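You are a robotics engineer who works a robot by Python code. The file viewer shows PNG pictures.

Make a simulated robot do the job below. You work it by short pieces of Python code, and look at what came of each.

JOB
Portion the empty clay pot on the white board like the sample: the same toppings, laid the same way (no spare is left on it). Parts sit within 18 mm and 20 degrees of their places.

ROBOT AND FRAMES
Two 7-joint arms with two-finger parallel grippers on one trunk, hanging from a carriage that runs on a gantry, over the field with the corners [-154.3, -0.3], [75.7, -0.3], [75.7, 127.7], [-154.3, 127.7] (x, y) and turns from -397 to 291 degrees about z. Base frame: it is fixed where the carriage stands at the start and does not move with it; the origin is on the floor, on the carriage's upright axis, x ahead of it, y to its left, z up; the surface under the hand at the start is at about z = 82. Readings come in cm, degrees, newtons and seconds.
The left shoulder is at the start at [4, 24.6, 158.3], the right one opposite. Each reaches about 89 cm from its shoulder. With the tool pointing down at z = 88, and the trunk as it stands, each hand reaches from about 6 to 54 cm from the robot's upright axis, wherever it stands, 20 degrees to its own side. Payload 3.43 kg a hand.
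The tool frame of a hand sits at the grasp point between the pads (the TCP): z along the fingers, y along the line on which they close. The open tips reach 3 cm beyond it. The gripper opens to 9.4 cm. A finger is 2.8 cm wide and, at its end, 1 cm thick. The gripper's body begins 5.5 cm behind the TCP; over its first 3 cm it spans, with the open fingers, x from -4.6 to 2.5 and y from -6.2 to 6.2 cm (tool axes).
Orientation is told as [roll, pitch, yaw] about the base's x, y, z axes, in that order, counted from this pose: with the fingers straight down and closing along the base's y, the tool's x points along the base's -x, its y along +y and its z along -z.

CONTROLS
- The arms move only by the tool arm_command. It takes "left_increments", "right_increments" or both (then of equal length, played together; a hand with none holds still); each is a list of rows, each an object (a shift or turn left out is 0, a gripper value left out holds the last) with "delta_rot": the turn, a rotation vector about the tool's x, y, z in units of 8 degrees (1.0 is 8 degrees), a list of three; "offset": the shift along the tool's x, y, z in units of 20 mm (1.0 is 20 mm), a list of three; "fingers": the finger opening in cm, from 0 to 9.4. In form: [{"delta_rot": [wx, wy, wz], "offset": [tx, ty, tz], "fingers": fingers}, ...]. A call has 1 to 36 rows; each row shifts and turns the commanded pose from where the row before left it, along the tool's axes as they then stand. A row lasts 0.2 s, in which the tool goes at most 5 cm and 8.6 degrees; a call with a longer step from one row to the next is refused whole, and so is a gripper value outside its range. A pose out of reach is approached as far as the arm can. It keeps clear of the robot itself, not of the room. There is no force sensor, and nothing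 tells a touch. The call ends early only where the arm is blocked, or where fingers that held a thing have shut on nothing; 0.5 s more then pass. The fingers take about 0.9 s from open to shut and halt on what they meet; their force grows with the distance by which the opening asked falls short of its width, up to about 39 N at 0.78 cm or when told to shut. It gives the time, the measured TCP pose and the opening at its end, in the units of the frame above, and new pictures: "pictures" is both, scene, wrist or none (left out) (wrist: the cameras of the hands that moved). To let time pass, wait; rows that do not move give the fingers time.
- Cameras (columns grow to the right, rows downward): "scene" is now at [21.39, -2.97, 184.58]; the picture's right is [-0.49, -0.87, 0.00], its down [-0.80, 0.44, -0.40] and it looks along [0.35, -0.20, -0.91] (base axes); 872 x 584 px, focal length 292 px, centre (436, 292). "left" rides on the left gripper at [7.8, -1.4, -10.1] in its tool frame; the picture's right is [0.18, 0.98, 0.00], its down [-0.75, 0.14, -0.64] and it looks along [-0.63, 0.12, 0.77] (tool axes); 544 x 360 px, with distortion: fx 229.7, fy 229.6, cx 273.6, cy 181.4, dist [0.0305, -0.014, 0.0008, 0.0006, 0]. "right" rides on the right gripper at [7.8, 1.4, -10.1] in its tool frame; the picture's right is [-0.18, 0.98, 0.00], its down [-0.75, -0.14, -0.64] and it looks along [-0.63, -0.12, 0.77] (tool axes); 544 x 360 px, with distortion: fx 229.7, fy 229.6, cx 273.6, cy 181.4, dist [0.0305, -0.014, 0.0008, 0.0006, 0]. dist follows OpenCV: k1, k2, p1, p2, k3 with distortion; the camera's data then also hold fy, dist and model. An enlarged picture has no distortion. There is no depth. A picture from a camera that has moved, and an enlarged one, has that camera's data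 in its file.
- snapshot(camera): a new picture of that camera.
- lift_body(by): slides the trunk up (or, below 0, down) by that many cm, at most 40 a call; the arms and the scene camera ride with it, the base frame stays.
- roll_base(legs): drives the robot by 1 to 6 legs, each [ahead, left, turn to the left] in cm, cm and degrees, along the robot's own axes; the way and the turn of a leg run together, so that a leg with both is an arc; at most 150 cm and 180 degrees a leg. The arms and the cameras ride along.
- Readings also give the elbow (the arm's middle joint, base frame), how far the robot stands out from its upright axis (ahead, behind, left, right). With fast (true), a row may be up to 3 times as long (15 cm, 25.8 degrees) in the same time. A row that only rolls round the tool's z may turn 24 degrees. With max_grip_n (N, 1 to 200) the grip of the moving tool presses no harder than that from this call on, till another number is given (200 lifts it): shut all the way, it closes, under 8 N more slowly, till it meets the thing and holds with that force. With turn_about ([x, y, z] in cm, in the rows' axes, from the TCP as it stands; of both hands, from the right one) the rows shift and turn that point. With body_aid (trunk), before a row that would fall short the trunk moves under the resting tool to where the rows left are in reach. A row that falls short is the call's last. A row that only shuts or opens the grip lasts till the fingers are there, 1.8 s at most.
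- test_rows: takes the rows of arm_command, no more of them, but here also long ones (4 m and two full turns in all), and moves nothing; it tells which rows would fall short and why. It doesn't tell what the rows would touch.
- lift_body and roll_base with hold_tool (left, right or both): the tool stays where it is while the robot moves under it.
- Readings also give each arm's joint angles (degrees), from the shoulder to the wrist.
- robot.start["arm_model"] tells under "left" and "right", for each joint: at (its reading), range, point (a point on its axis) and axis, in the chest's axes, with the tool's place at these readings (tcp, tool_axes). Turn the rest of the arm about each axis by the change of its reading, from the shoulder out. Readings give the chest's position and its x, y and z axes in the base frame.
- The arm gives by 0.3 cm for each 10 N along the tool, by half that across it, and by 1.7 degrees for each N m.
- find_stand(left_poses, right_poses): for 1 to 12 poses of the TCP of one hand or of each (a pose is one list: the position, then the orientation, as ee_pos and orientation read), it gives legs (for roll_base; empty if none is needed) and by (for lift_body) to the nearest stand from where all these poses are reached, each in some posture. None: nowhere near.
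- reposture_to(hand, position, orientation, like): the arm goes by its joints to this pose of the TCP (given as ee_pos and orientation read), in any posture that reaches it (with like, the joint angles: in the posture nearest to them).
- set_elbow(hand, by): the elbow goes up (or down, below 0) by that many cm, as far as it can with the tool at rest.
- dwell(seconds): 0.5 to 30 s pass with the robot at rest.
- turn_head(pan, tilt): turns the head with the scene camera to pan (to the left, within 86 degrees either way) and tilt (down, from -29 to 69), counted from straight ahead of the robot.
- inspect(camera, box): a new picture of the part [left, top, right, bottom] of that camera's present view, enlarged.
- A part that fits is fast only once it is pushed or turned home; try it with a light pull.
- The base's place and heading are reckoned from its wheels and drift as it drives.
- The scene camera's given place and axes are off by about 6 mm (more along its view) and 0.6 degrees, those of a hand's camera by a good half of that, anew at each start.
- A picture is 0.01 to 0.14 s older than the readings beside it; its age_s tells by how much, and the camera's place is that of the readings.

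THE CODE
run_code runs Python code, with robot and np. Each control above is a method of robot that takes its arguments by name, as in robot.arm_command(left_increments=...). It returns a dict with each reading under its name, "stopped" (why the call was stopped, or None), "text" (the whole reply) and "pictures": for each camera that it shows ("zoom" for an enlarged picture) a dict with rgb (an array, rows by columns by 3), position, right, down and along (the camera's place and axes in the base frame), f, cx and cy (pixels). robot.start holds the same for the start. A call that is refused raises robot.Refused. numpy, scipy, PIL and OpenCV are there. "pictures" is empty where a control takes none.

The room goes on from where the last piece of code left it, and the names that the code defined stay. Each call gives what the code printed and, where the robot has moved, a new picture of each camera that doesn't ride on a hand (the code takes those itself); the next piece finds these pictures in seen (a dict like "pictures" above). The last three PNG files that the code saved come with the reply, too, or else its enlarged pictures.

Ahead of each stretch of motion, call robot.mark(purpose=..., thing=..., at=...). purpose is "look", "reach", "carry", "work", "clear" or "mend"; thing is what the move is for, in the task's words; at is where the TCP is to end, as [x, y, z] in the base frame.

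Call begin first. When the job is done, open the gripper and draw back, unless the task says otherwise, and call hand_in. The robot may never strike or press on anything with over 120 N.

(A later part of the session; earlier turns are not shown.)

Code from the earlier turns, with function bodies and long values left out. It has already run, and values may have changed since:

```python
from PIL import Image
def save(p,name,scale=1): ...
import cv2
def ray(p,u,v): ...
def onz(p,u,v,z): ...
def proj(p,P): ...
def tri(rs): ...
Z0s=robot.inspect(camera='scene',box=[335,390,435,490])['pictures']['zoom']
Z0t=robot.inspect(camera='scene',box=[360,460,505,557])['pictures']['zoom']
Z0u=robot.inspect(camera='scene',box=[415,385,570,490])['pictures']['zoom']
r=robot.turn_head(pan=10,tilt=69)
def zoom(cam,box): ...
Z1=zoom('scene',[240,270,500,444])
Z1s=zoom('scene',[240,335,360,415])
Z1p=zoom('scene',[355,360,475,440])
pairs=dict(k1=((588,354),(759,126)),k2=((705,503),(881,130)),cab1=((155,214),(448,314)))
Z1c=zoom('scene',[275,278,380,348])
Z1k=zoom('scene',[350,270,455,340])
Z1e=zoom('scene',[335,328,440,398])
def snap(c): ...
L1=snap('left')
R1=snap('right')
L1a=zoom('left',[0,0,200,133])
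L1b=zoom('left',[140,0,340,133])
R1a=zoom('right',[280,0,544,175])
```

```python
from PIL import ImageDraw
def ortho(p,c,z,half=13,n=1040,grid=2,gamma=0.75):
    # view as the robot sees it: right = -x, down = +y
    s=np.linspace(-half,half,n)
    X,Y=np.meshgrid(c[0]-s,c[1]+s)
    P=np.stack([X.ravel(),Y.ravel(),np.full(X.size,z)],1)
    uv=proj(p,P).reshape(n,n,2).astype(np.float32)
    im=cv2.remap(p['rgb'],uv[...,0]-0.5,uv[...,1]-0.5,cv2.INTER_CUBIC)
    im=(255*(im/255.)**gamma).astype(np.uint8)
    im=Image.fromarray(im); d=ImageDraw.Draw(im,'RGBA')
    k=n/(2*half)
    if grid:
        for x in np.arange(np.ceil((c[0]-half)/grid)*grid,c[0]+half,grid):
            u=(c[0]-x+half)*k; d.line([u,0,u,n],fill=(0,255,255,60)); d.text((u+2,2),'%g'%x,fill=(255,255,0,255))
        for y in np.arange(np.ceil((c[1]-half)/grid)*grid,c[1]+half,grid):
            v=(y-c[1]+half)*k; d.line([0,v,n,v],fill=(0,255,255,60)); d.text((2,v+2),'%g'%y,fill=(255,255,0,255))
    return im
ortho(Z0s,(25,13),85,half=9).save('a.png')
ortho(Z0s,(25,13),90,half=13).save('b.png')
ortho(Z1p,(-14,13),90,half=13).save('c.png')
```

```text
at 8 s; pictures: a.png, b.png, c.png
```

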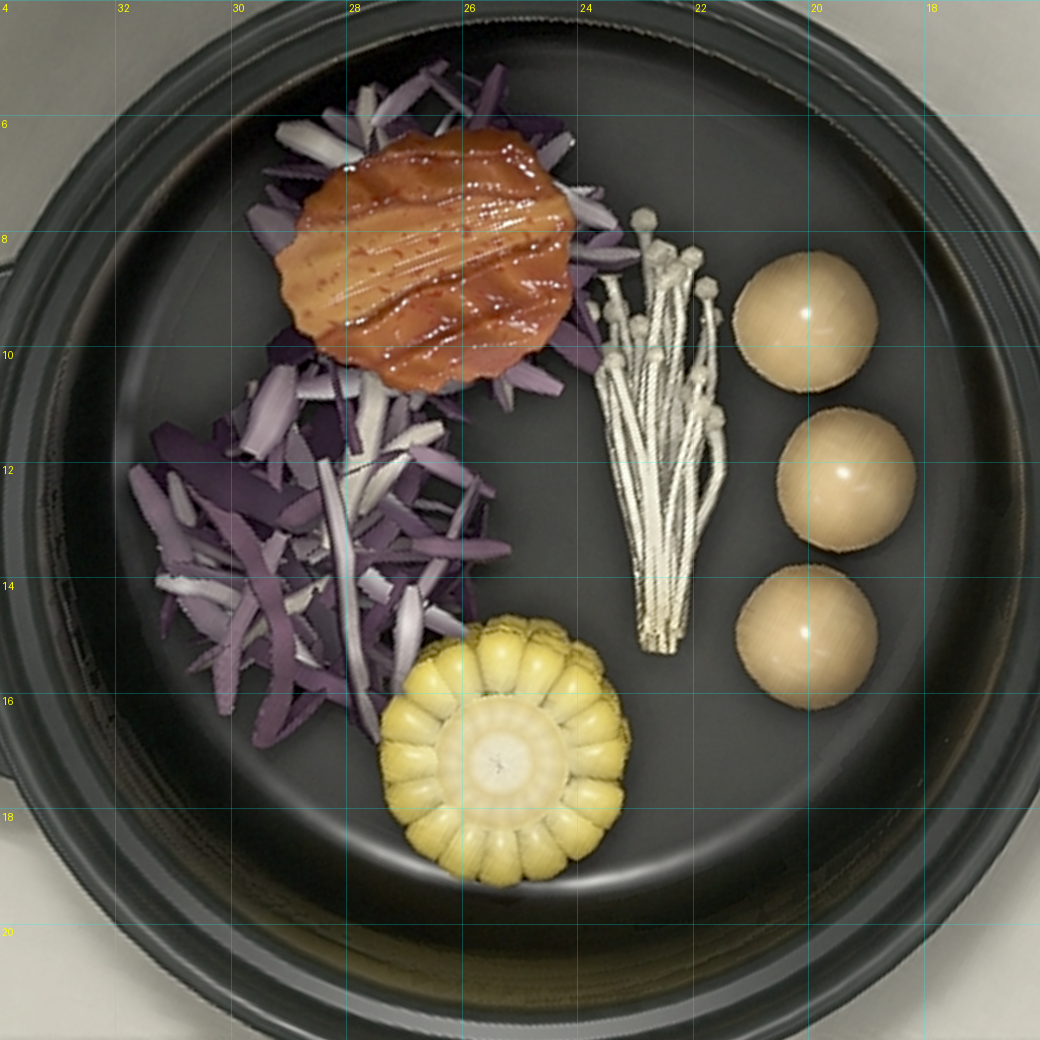

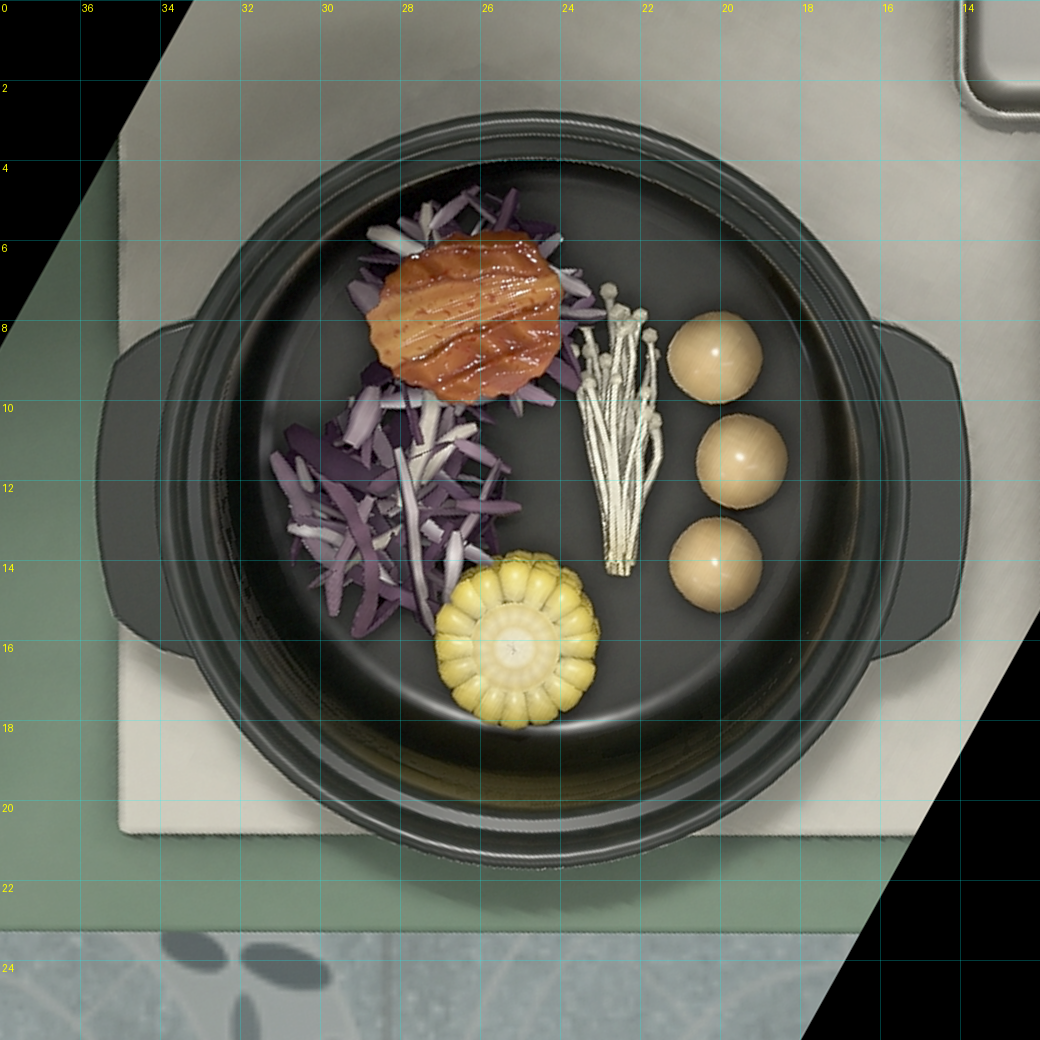

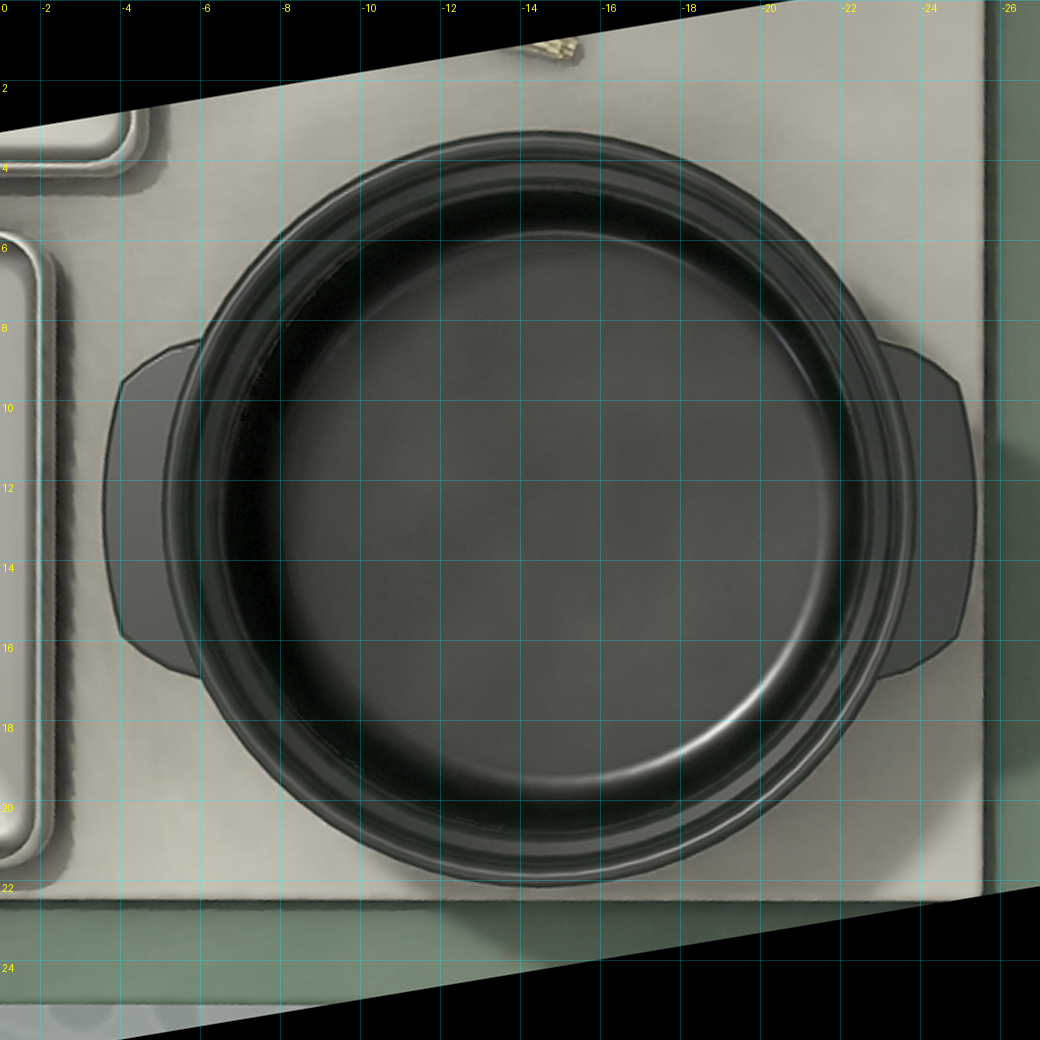

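```python
def tile(ims,cols):
    w,h=ims[0].size; rows=(len(ims)+cols-1)//cols
    o=Image.new('RGB',(w*cols,h*rows))
    for i,m in enumerate(ims): o.paste(m,((i%cols)*w,(i//cols)*h))
    return o
tile([ortho(Z0s,(26.4,8.3),85,4.5,480,gamma=.6),ortho(Z0s,(28.6,13.5),85,4.5,480,gamma=.6),ortho(Z0u,(20,-4.2),84,4.5,480,gamma=.6),
      ortho(L1b,(20,-4.2),84,4.5,480,gamma=.6),ortho(L1b,(24,-15),84,4.5,480,gamma=.6),ortho(L1b,(38,-17.5),83.5,4.5,480,gamma=.6)],3).save('a.png')
tile([ortho(Z0u,(2.2,-21.5),83,4.5,480),ortho(Z0u,(-6.6,-23),83,4.5,480),ortho(Z1e,(-11.5,-0.5),83,4.5,480),
      ortho(R1a,(2.2,-21.5),83,4.5,480),ortho(L1a,(2.2,-21.5),83,4.5,480),ortho(Z1k,(2.2,-21.5),83,4.5,480)],3).save('b.png')
# finger profile in the left tool frame (side face x=+1.4)
Lt=dict(L1); Lt.update(position=np.array([7.8,-1.4,-10.1]),right=np.array([0.1843,0.9828,0]),down=np.array([-0.7526,0.1408,-0.6434]),along=np.array([-0.6323,0.1189,0.7656]))
ys=np.linspace(-8,8,1280); zs=np.linspace(-7,4,880)
Y,Zz=np.meshgrid(ys,zs)
uv=proj(Lt,np.stack([np.full(Y.size,1.4),Y.ravel(),Zz.ravel()],1)).reshape(880,1280,2).astype(np.float32)
im=Image.fromarray((255*(cv2.remap(L1['rgb'],uv[...,0]-.5,uv[...,1]-.5,cv2.INTER_CUBIC)/255.)**.7).astype(np.uint8)); d=ImageDraw.Draw(im,'RGBA')
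for y in range(-8,9): d.line([(y+8)*80,0,(y+8)*80,880],fill=(0,255,255,70)); d.text(((y+8)*80+2,2),str(y),fill='yellow')
for z in range(-7,5): d.line([0,(z+7)*80,1280,(z+7)*80],fill=(0,255,255,70)); d.text((2,(z+7)*80+2),str(z),fill='yellow')
im.save('c.png')
```

```text
at 8 s; pictures: a.png, b.png, c.png
```

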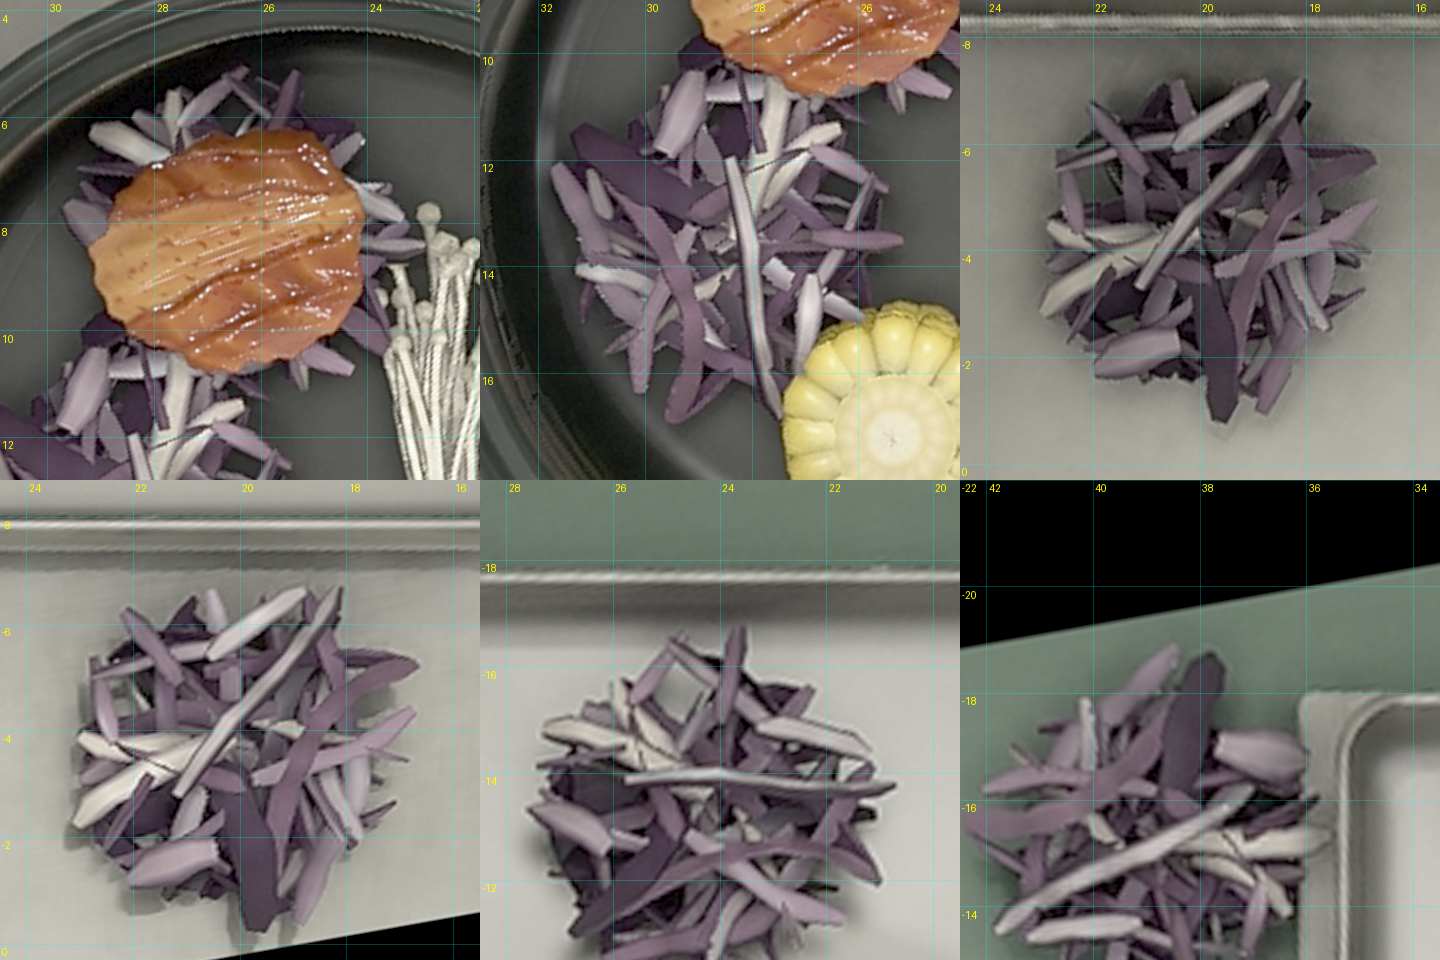

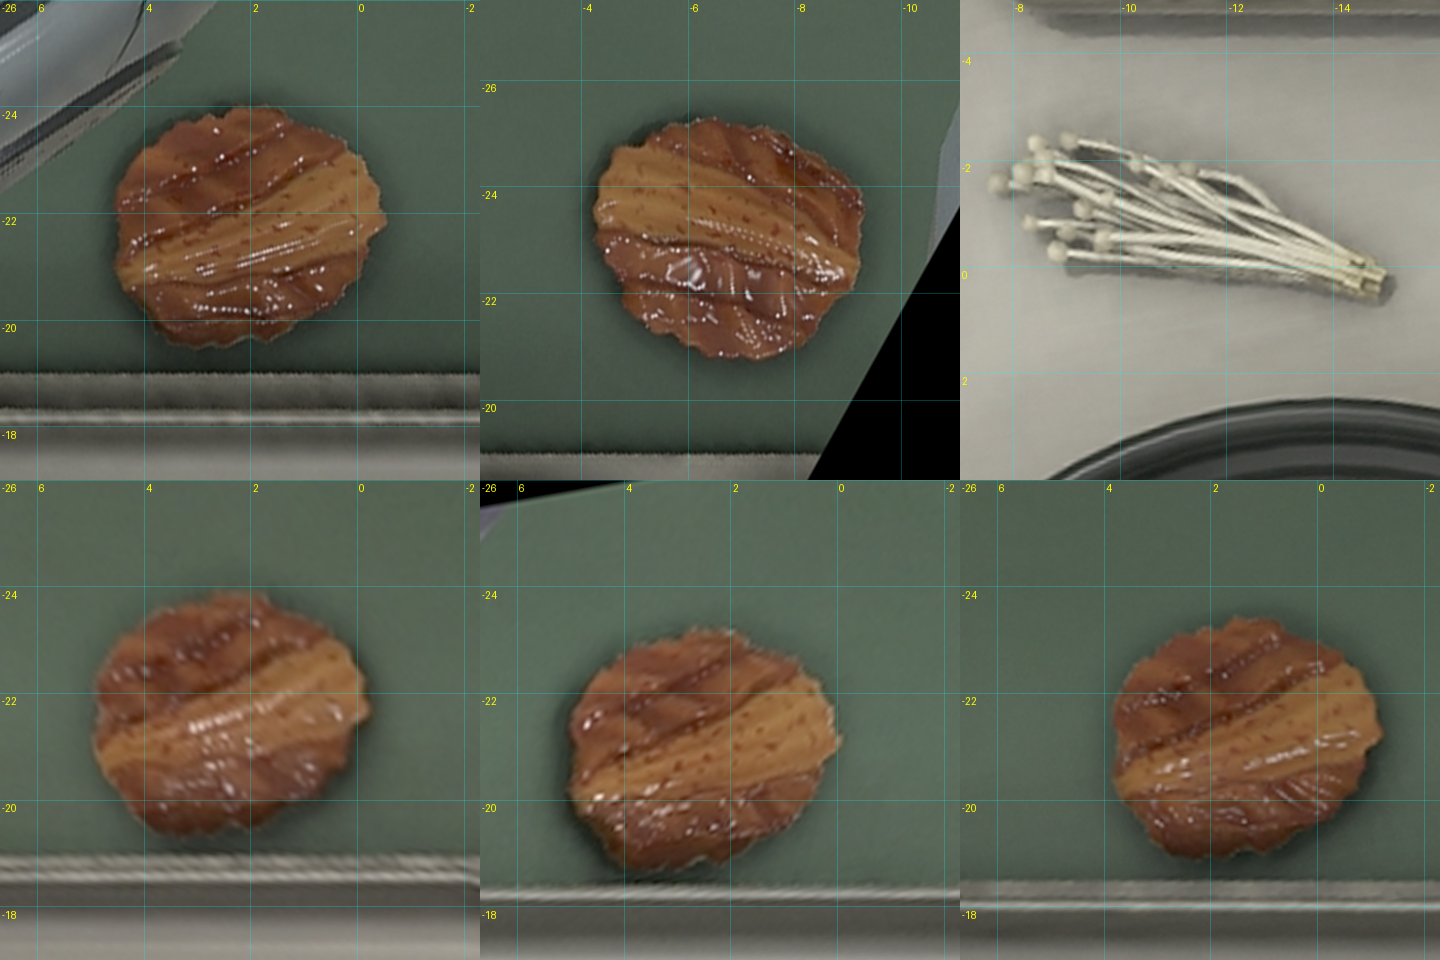

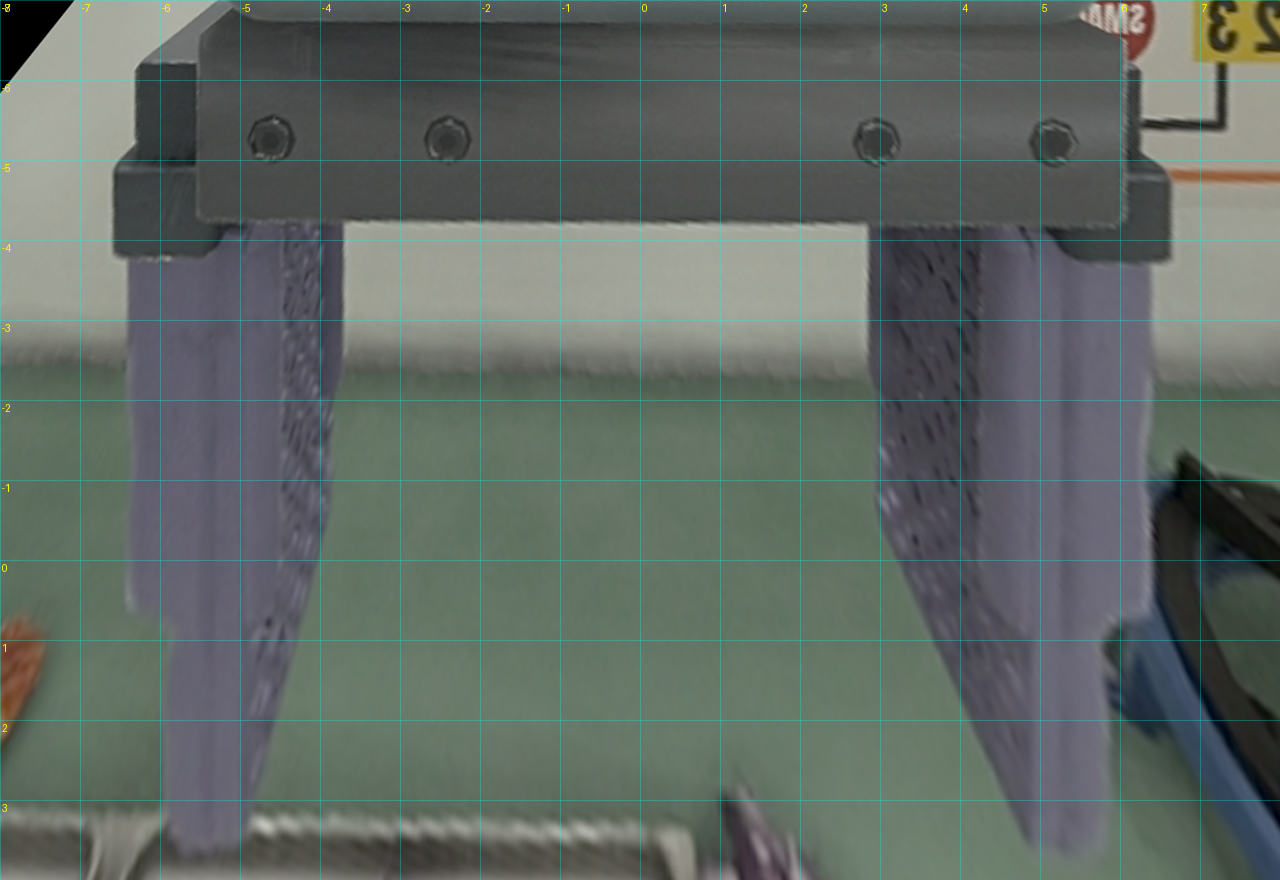

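```python
from scipy.spatial.transform import Rotation as Rot
R0=np.diag([-1.,1,-1])
def Rof(o): return Rot.from_euler('xyz',o,degrees=True).as_matrix()@R0
state=dict(r)
def pose(h): return np.array(state[h+'_ee_pos'],float),np.array(state[h+'_orientation'],float)
def path(pts,rad):
    pts=[np.array(p,float) for p in pts]; out=[pts[0]]
    for i in range(1,len(pts)-1):
        a,b,c=pts[i-1:i+2]; la=np.linalg.norm(b-a); lc=np.linalg.norm(c-b)
        ra=min(rad,la*(0.5 if i>1 else 0.6)); rc=min(rad,lc*(0.5 if i<len(pts)-2 else 0.6))
        p0=b+(a-b)/la*ra; p2=b+(c-b)/lc*rc
        for t in np.linspace(0,1,15): out.append((1-t)**2*p0+2*t*(1-t)*b+t*t*p2)
    out.append(pts[-1]); out=np.array(out)
    s=np.r_[0,np.cumsum(np.linalg.norm(np.diff(out,axis=0),axis=1))]
    return out,s
def plan(h,pts,ori=None,fing=None,v=3.6,rad=5,turn=(0,1),fwin=(0,0.7),acc=1.0,ve=0.5,start=None):
    p0,o0=pose(h) if start is None else start
    if ori is None: ori=[0,0,o0[2]]
    if np.isscalar(ori): ori=[0,0,ori]
    ori=np.array(ori,float); o0=o0.copy()
    o0[2]=ori[2]+((o0[2]-ori[2]+180)%360-180)
    P,s=path([p0]+list(pts),rad); L=max(s[-1],1e-6)
    ss=np.linspace(0,L,400); vv=np.minimum(v,np.minimum(np.sqrt(ve**2+2*acc*ss),np.sqrt(ve**2*.4+2*acc*.7*(L-ss))))
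    fr=lambda x:(lambda u:0.5*u+0.5*u*u*(3-2*u))(np.clip((x/L-turn[0])/(turn[1]-turn[0]),0,1))
    dr=np.abs(np.gradient(fr(ss),ss))*np.linalg.norm(ori-o0)
    vv=np.minimum(vv,8.0/np.maximum(dr,1e-6))
    tt=np.r_[0,np.cumsum(np.diff(ss)/(0.5*(vv[1:]+vv[:-1])))]
    n=max(1,int(np.ceil(tt[-1]))); sk=np.interp(np.linspace(0,tt[-1],n+1),tt,ss)
    rows=[];pp=p0;Rp=Rof(o0);g0=state[h+'_finger_gap'];tr=[]
    for i in range(1,n+1):
        p=np.array([np.interp(sk[i],s,P[:,k]) for k in range(3)]); o=o0+(ori-o0)*fr(sk[i]); R=Rof(o)
        row=dict(offset=(Rp.T@(p-pp)/2).tolist(),delta_rot=(Rot.from_matrix(Rp.T@R).as_rotvec(degrees=True)/8).tolist())
        if fing is not None and (i-1)/n>=fwin[0]: row['fingers']=float(fing)
        rows.append(row);pp=p;Rp=R;tr.append(np.r_[p,o])
    plan.trace=np.array(tr)
    return rows
def show(h):
    print('t',state['t'],h,state[h+'_ee_pos'],state[h+'_orientation'],'gap',state[h+'_finger_gap'],'J',state[h+'_joint angles'],'elbow',state[h+'_elbow'],'chest',state['chest position'],'stopped',state['stopped'])
    ex=state['text'].split('head pan, tilt')[-1].split('\n')[1:]
    if ex: print(ex)
def do(h,rows,**kw):
    global state
    state=robot.arm_command(**{h+'_increments':rows},**kw); show(h); return state
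def go(h,pts,ori=None,fing=None,pre=[],post=[],kw={},**k):
    rows=list(pre)+plan(h,pts,ori,fing,**k)+list(post)
    return do(h,rows,**kw)
LP=[[20,-3.7,86,0,0,-52],[24.2,-13.5,86,0,0,-62],[-6.6,-22.7,85.2,0,0,-110],[-10.6,14,86.5,0,0,-172],[-10.6,14,97,0,0,-172],[-14,17.4,97,0,0,-80],[-19,15.5,97,0,0,-30],[8.3,15.4,96,0,0,-90],[8.3,15.4,86,0,0,-90]]
RP=[[-11.3,-0.7,85.6,0,0,-15],[-16,12,97,0,0,-90]]
print(robot.find_stand(left_poses=LP,right_poses=RP))
print(robot.find_stand(left_poses=LP[:2]+LP[3:]))
AM=robot.start['arm_model']
def fk(h,q):
    m=AM[h];T=np.eye(4);pts=[]
    for i in range(7):
        a=np.array(m['axis'][i]);p=np.array(m['point'][i]);pts.append(T[:3,:3]@p+T[:3,3])
        R=Rot.from_rotvec(a/np.linalg.norm(a)*np.radians(q[i]-m['at'][i])).as_matrix();M=np.eye(4);M[:3,:3]=R;M[:3,3]=p-R@p;T=T@M
    return T[:3,:3]@np.array(m['tcp'])+T[:3,3],T[:3,:3]@np.array(m['tool_axes']).T,pts
from scipy.optimize import least_squares
def ik(h,P,cz,q0=None):
    C=np.array(state['chest axes']).T;c=np.array(state['chest position']);c[2]=cz
    p=C.T@(np.array(P[:3])-c);R=C.T@Rof(P[3:]);rg=np.array(AM[h]['range']);q0=np.clip(np.array(state[h+'_joint angles'] if q0 is None else q0),rg[:,0]+1,rg[:,1]-1)
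    def f(q):
        a,b,_=fk(h,q);return np.r_[a-p,Rot.from_matrix(b.T@R).as_rotvec(degrees=True)*.3,(q-q0)*0.001]
    s=least_squares(f,q0,bounds=(rg[:,0],rg[:,1]));return s.x,np.linalg.norm(s.fun[:6])
for cz in (148,143):
    print(cz)
    for P in LP: print(P,*ik('left',P,cz))
    for P in RP: print(P,*ik('right',P,cz))
```

```text
{'stopped': None, 'text': 'legs: [[22.5, 7.5, 0.0]]\nby: -10.0', 'legs': [[22.5, 7.5, 0.0]], 'by': -10.0, 'pictures': {}}
{'stopped': None, 'text': 'legs: []\nby: -20.0', 'legs': [], 'by': -20.0, 'pictures': {}}
148
[20, -3.7, 86, 0, 0, -52] [  4.75  -3.05  27.85  77.26  26.39 -78.93 -15.05] 0.00022140964556724058
[24.2, -13.5, 86, 0, 0, -62] [ 22.77   6.57  27.91  50.56  17.45 -72.96 -16.42] 0.00041428828772313895
[-6.6, -22.7, 85.2, 0, 0, -110] [ 40.61  -7.47  -2.9   19.77   7.66 -60.57 -19.09] 0.002941511822263895
[-10.6, 14, 86.5, 0, 0, -172] [-22.79  16.27 -33.45 104.93  -0.51 -77.17 -44.2 ] 0.0005085298029589415
[-10.6, 14, 97, 0, 0, -172] [-27.39  14.43 -27.13 123.6  -14.35 -93.   -36.69] 0.00040117147722769673
[-14, 17.4, 97, 0, 0, -80] [-16.54  26.26 -54.11 123.58  19.8  -93.06  49.02] 0.0014660854375048093
[-19, 15.5, 97, 0, 0, -30] [ -3.37  20.98 -68.14 116.46  38.5  -97.25  91.83] 0.0017113263430738952
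[8.3, 15.4, 96, 0, 0, -90] [-37.98 -11.09  13.03 126.65  10.78 -87.28 -27.29] 0.00038917288526202327
[8.3, 15.4, 86, 0, 0, -90] [-31.3  -16.4   18.76 108.    11.99 -72.86 -35.44] 0.0003260324902550445
[-11.3, -0.7, 85.6, 0, 0, -15] [ 13.34 -13.46 -47.06  56.2   -3.23 -75.02 -23.91] 0.00025695239701890486
[-16, 12, 97, 0, 0, -90] [  5.1    5.15 -72.17 100.61  41.72 -99.7   30.3 ] 0.0002500936573802371
143
[20, -3.7, 86, 0, 0, -52] [  1.35  -0.38  22.82  87.26  27.76 -88.14 -12.03] 0.00023696965399878656
[24.2, -13.5, 86, 0, 0, -62] [ 19.27   6.39  24.62  63.3   20.08 -83.01 -16.71] 0.0002662298712578436
[-6.6, -22.7, 85.2, 0, 0, -110] [ 31.05  -7.28  -5.64  44.61  13.59 -75.89 -24.09] 0.0005808371467710047
[-10.6, 14, 86.5, 0, 0, -172] [-24.66  17.17 -31.26 114.3   -7.67 -84.52 -38.61] 0.0004942529752979537
[-10.6, 14, 97, 0, 0, -172] [ -28.93   10.93  -25.    131.34  -16.22 -101.15  -38.57] 0.0003094873448355705
[-14, 17.4, 97, 0, 0, -80] [ -20.13   23.82  -46.79  131.6     2.68 -100.81   59.1 ] 0.0013206483968969712
[-19, 15.5, 97, 0, 0, -30] [  -6.07   20.78  -61.25  124.92   18.04 -104.42  106.2 ] 0.0015749809396944834
[8.3, 15.4, 96, 0, 0, -90] [-39.05 -10.22  13.27 134.94   7.2  -94.83 -23.33] 0.0004075609264203811
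[8.3, 15.4, 86, 0, 0, -90] [-35.22 -13.72  15.02 117.68  12.51 -80.03 -31.93] 0.0003549247027293041
[-11.3, -0.7, 85.6, 0, 0, -15] [ 10.96 -11.75 -47.02  68.3   -1.69 -84.31 -25.72] 0.00020857389633714184
[-16, 12, 97, 0, 0, -90] [   9.53    6.59  -74.37  108.22   37.78 -108.08   37.27] 0.0002942927996536942
at 8 s; pictures: scene
```

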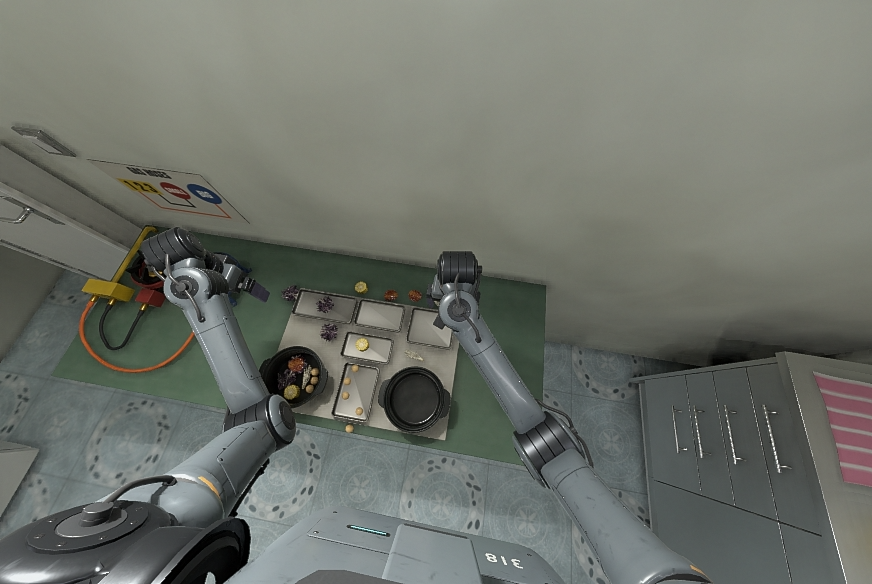

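```python
robot.mark(purpose='reach',thing='red cabbage heap on the board',at=[20,-3.7,86])
state=robot.lift_body(by=-14); show('left')
L2=snap('left'); L2a=zoom('left',[0,0,300,198]); R2=snap('right')
Z2=zoom('scene',[200,260,500,461])
go('left',[[21,-3.8,98],[20,-3.7,93]],-52,7.6,turn=(0,.9))
L3=snap('left'); L3a=zoom('left',[130,0,430,198])
save(L2a,'a.png',2); save(L3,'b.png',2); save(L3a,'c.png',2)
```

```text
t 10.7 left [31.03, -4.38, 104.92] [-0.1, 0.0, -90.6] gap 9.41 J [10.1, 10.0, 36.5, 99.7, 4.7, -113.9, -42.0] elbow [9.99, 22.98, 112.21] chest [-22.13, 35.4, 144.43] stopped None
t 12.3 left [27.96, -4.27, 102.8] [0.1, 0.0, -82.6] gap 7.57 J [3.6, 16.7, 20.4, 99.8, 37.5, -113.7, -49.3] elbow [12.89, 25.95, 112.48] chest [-22.12, 35.39, 144.41] stopped None
at 12 s; pictures: scene, a.png, b.png, c.png
```

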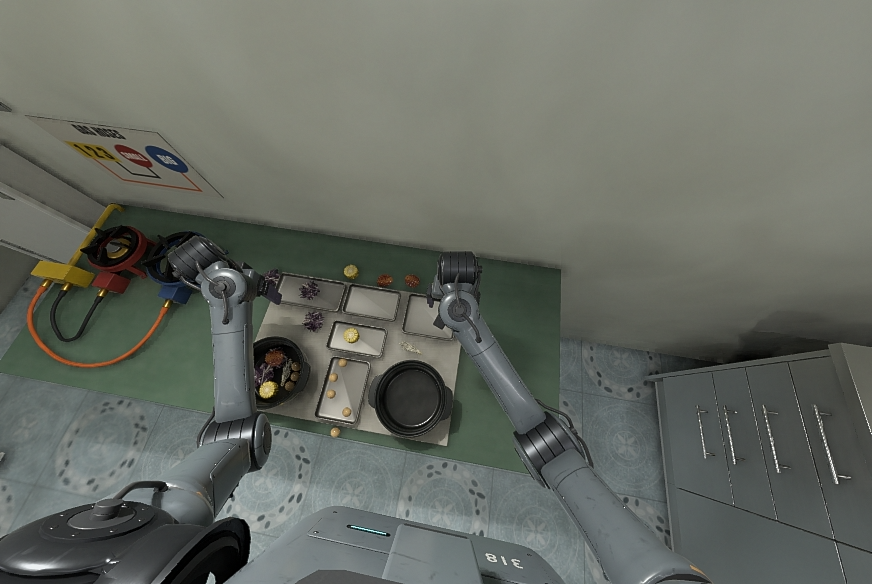

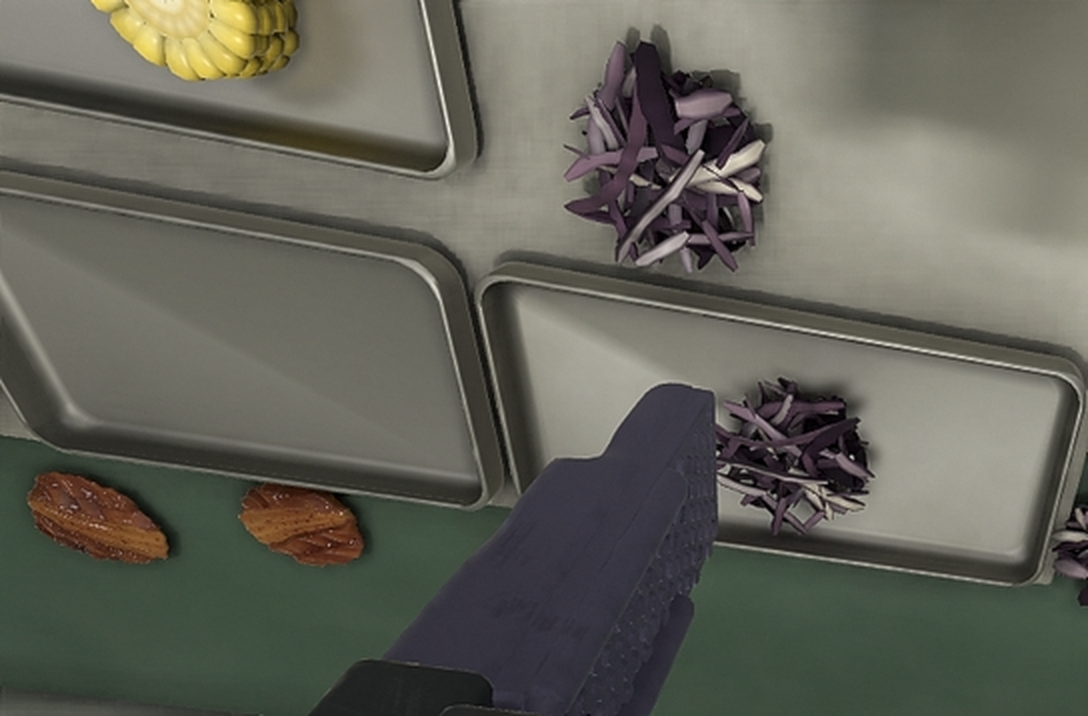

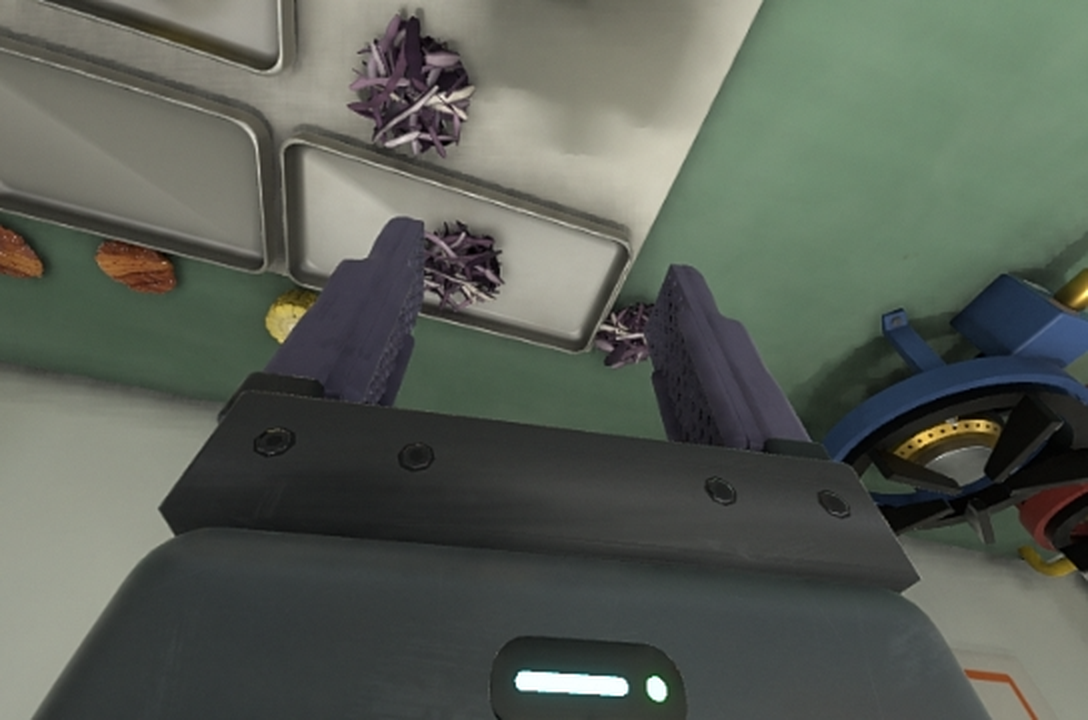

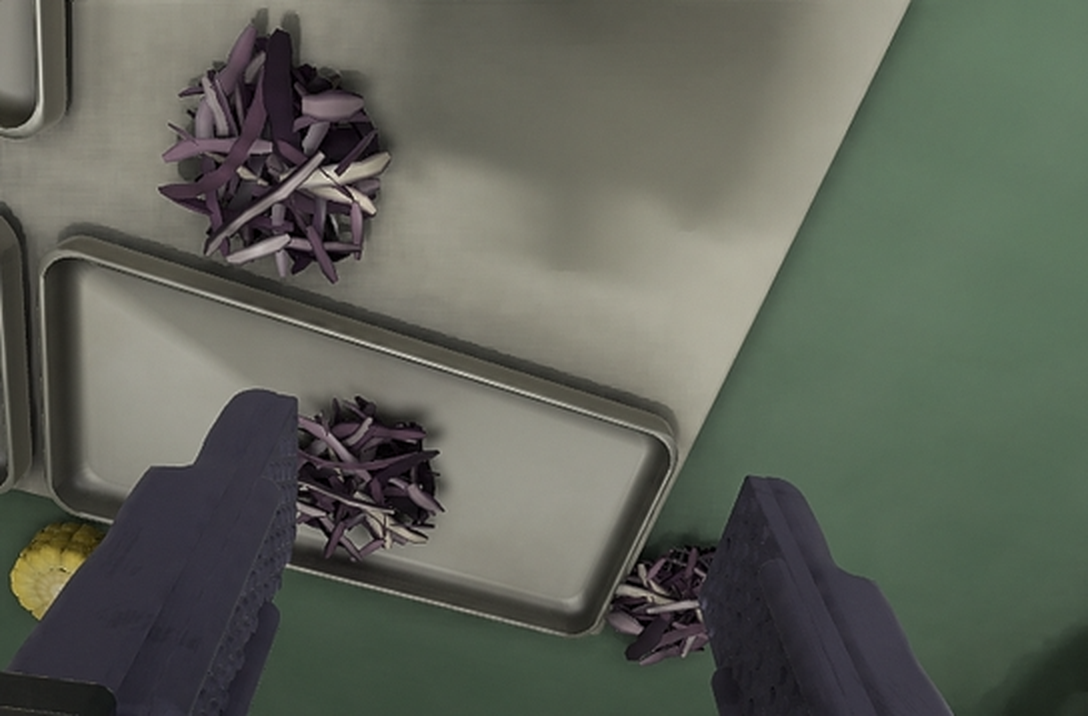

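```python
print(state['text']); print(plan.trace)
print(robot.test_rows(left_increments=plan('left',[[21,-3.8,98],[20,-3.7,93]],-52,7.6,turn=(0,.9)))['text'])
print(robot.test_rows(left_increments=plan('left',[[20,-3.7,93]],-52,7.6))['text'])
print(robot.test_rows(left_increments=plan('left',[[26,-4,97],[20,-3.7,93]],-52,7.6))['text'])
```

```text
t: 12.3
left_ee_pos: [27.96, -4.27, 102.8]
left_orientation: [0.1, 0.0, -82.6]
left_finger_gap: 7.57
left_joint angles: [3.6, 16.7, 20.4, 99.8, 37.5, -113.7, -49.3]
left_elbow: [12.89, 25.95, 112.48]
left hand out of reach, approached as far as the arm can: row 3 (row 3: the arm would meet the robot's body; short by 1.7 cm and 5.0 degrees)
right_ee_pos: [-20.7, -10.88, 101.49]
right_orientation: [0.0, 0.0, -90.5]
right_finger_gap: 9.41
right_joint angles: [21.1, -6.8, -41.7, 84.5, 32.1, -107.3, 10.4]
right_elbow: [-40.77, 17.58, 113.87]
left joints allow a turn about the tool's z of: [170.0, 0.0]
trunk travel left (down, up): [-59.7, 18.4]
robot x, y, heading: [-22.19, 35.48, -90.7]
stands out: [50.9, 9.4, 55.9, 31.0]
chest position: [-22.12, 35.39, 144.41]
chest axes: [[-0.0091, -1.0, 0.0001], [1.0, -0.0091, 0.0001], [-0.0001, 0.0001, 1.0]]
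head pan, tilt: [10.0, 68.7]
[[ 30.25  -4.33 104.38  -0.1    0.   -89.18]
 [ 28.69  -4.24 103.31  -0.09   0.   -85.23]
 [ 26.53  -4.12 101.81  -0.07   0.   -77.98]
 [ 24.5   -4.   100.4   -0.05   0.   -70.23]
 [ 22.59  -3.89  98.75  -0.03   0.   -62.49]
 [ 21.04  -3.79  96.71  -0.01   0.   -55.83]
 [ 20.38  -3.74  94.89  -0.     0.   -52.31]
 [ 20.12  -3.71  93.62   0.     0.   -52.  ]
 [ 20.    -3.7   93.     0.     0.   -52.  ]]
left hand would fall short: row 1, 2, 3, 4, 5 (row 1: the arm would meet the robot's body; short by 0.9 cm and 1.0 degrees; another posture of the arm reaches the last pose; with body_aid the robot looks for a place from which the rows are in reach)
left hand would fall short: row 1, 2, 3, 4, 5, 6, 7 (row 1: the arm would meet the robot's body; short by 0.8 cm and 1.0 degrees; another posture of the arm reaches the last pose; with body_aid the robot looks for a place from which the rows are in reach)
left hand would fall short: row 4, 5, 6, 7, 8 (row 4: the arm would meet the robot's body; short by 2.2 cm and 6.0 degrees; another posture of the arm reaches the last pose; with body_aid the robot looks for a place from which the rows are in reach)
at 12 s; pictures: scene
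```

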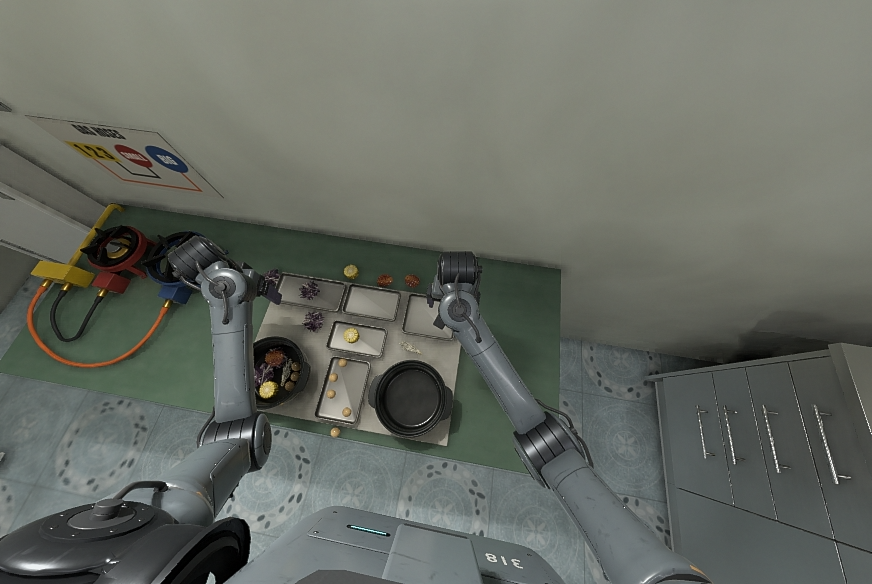

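```python
def T(h,rows): 
    t=robot.test_rows(**{h+'_increments':rows})['text']; print(len(rows),t); return t
T('left',plan('left',[[20,-3.7,93]],-82.6))
T('left',plan('left',[[20,-3.7,93]],-52,turn=(.6,1)))
T('left',plan('left',[[20,-3.7,93]],-70,turn=(.6,1)))
T('left',plan('left',[[20,-3.7,93],[20,-3.7,90]],-52,turn=(.7,1)))
T('left',plan('left',[[20,-3.7,93],[20,-3.7,86]],-52,turn=(.9,1)))
T('left',plan('left',[[20,-3.7,91]],-52,turn=(.5,1)))
T('left',plan('left',[[20,-3.7,91]],-52,turn=(.3,1)))
```

```text
7 every row is in reach
9 every row is in reach
7 every row is in reach
10 every row is in reach
11 every row is in reach
9 every row is in reach
8 every row is in reach
at 12 s; pictures: scene
```

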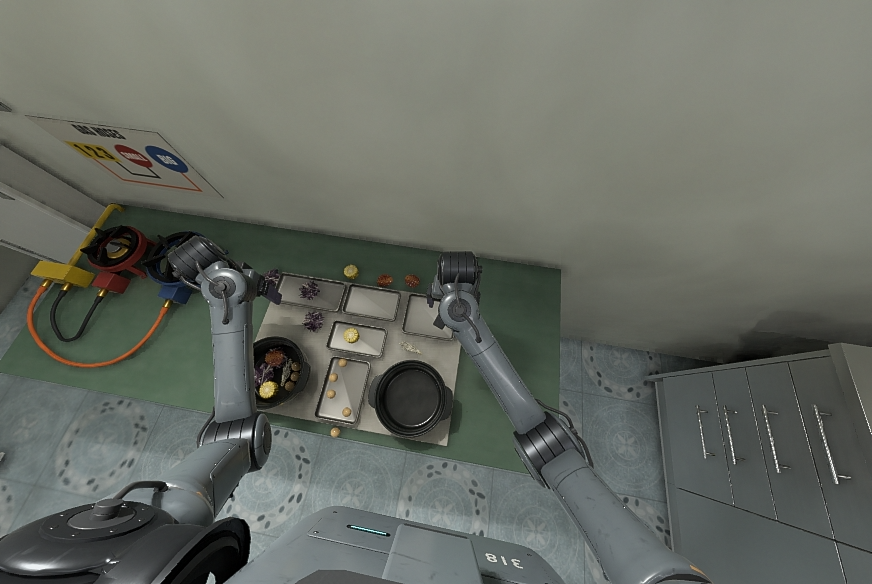

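```python
def go(h,pts,ori=None,fing=None,pre=[],post=[],kw={},**k):
    rows=list(pre)+plan(h,pts,ori,fing,**k)+list(post)
    t=robot.test_rows(**{h+'_increments':rows})['text']
    if 'every row is in reach' not in t: raise RuntimeError(t)
    return do(h,rows,**kw)
go('left',[[20,-3.7,91.5]],-52,turn=(.35,1))
L4=snap('left'); L4a=zoom('left',[130,0,430,198])
save(L4,'a.png',2); save(L4a,'b.png',2)
tile([ortho(p,(20,-4),84,5,500,grid=1,gamma=.6) for p in (L1b,L2a,L3a,L4a)],2).save('c.png')
```

```text
t 14.3 left [19.89, -3.71, 91.46] [0.2, 0.2, -52.1] gap 7.57 J [1.2, 5.6, 13.3, 91.5, 50.9, -96.7, -25.7] elbow [6.41, 27.32, 110.88] chest [-22.13, 35.4, 144.41] stopped None
at 14 s; pictures: scene, a.png, b.png, c.png
```

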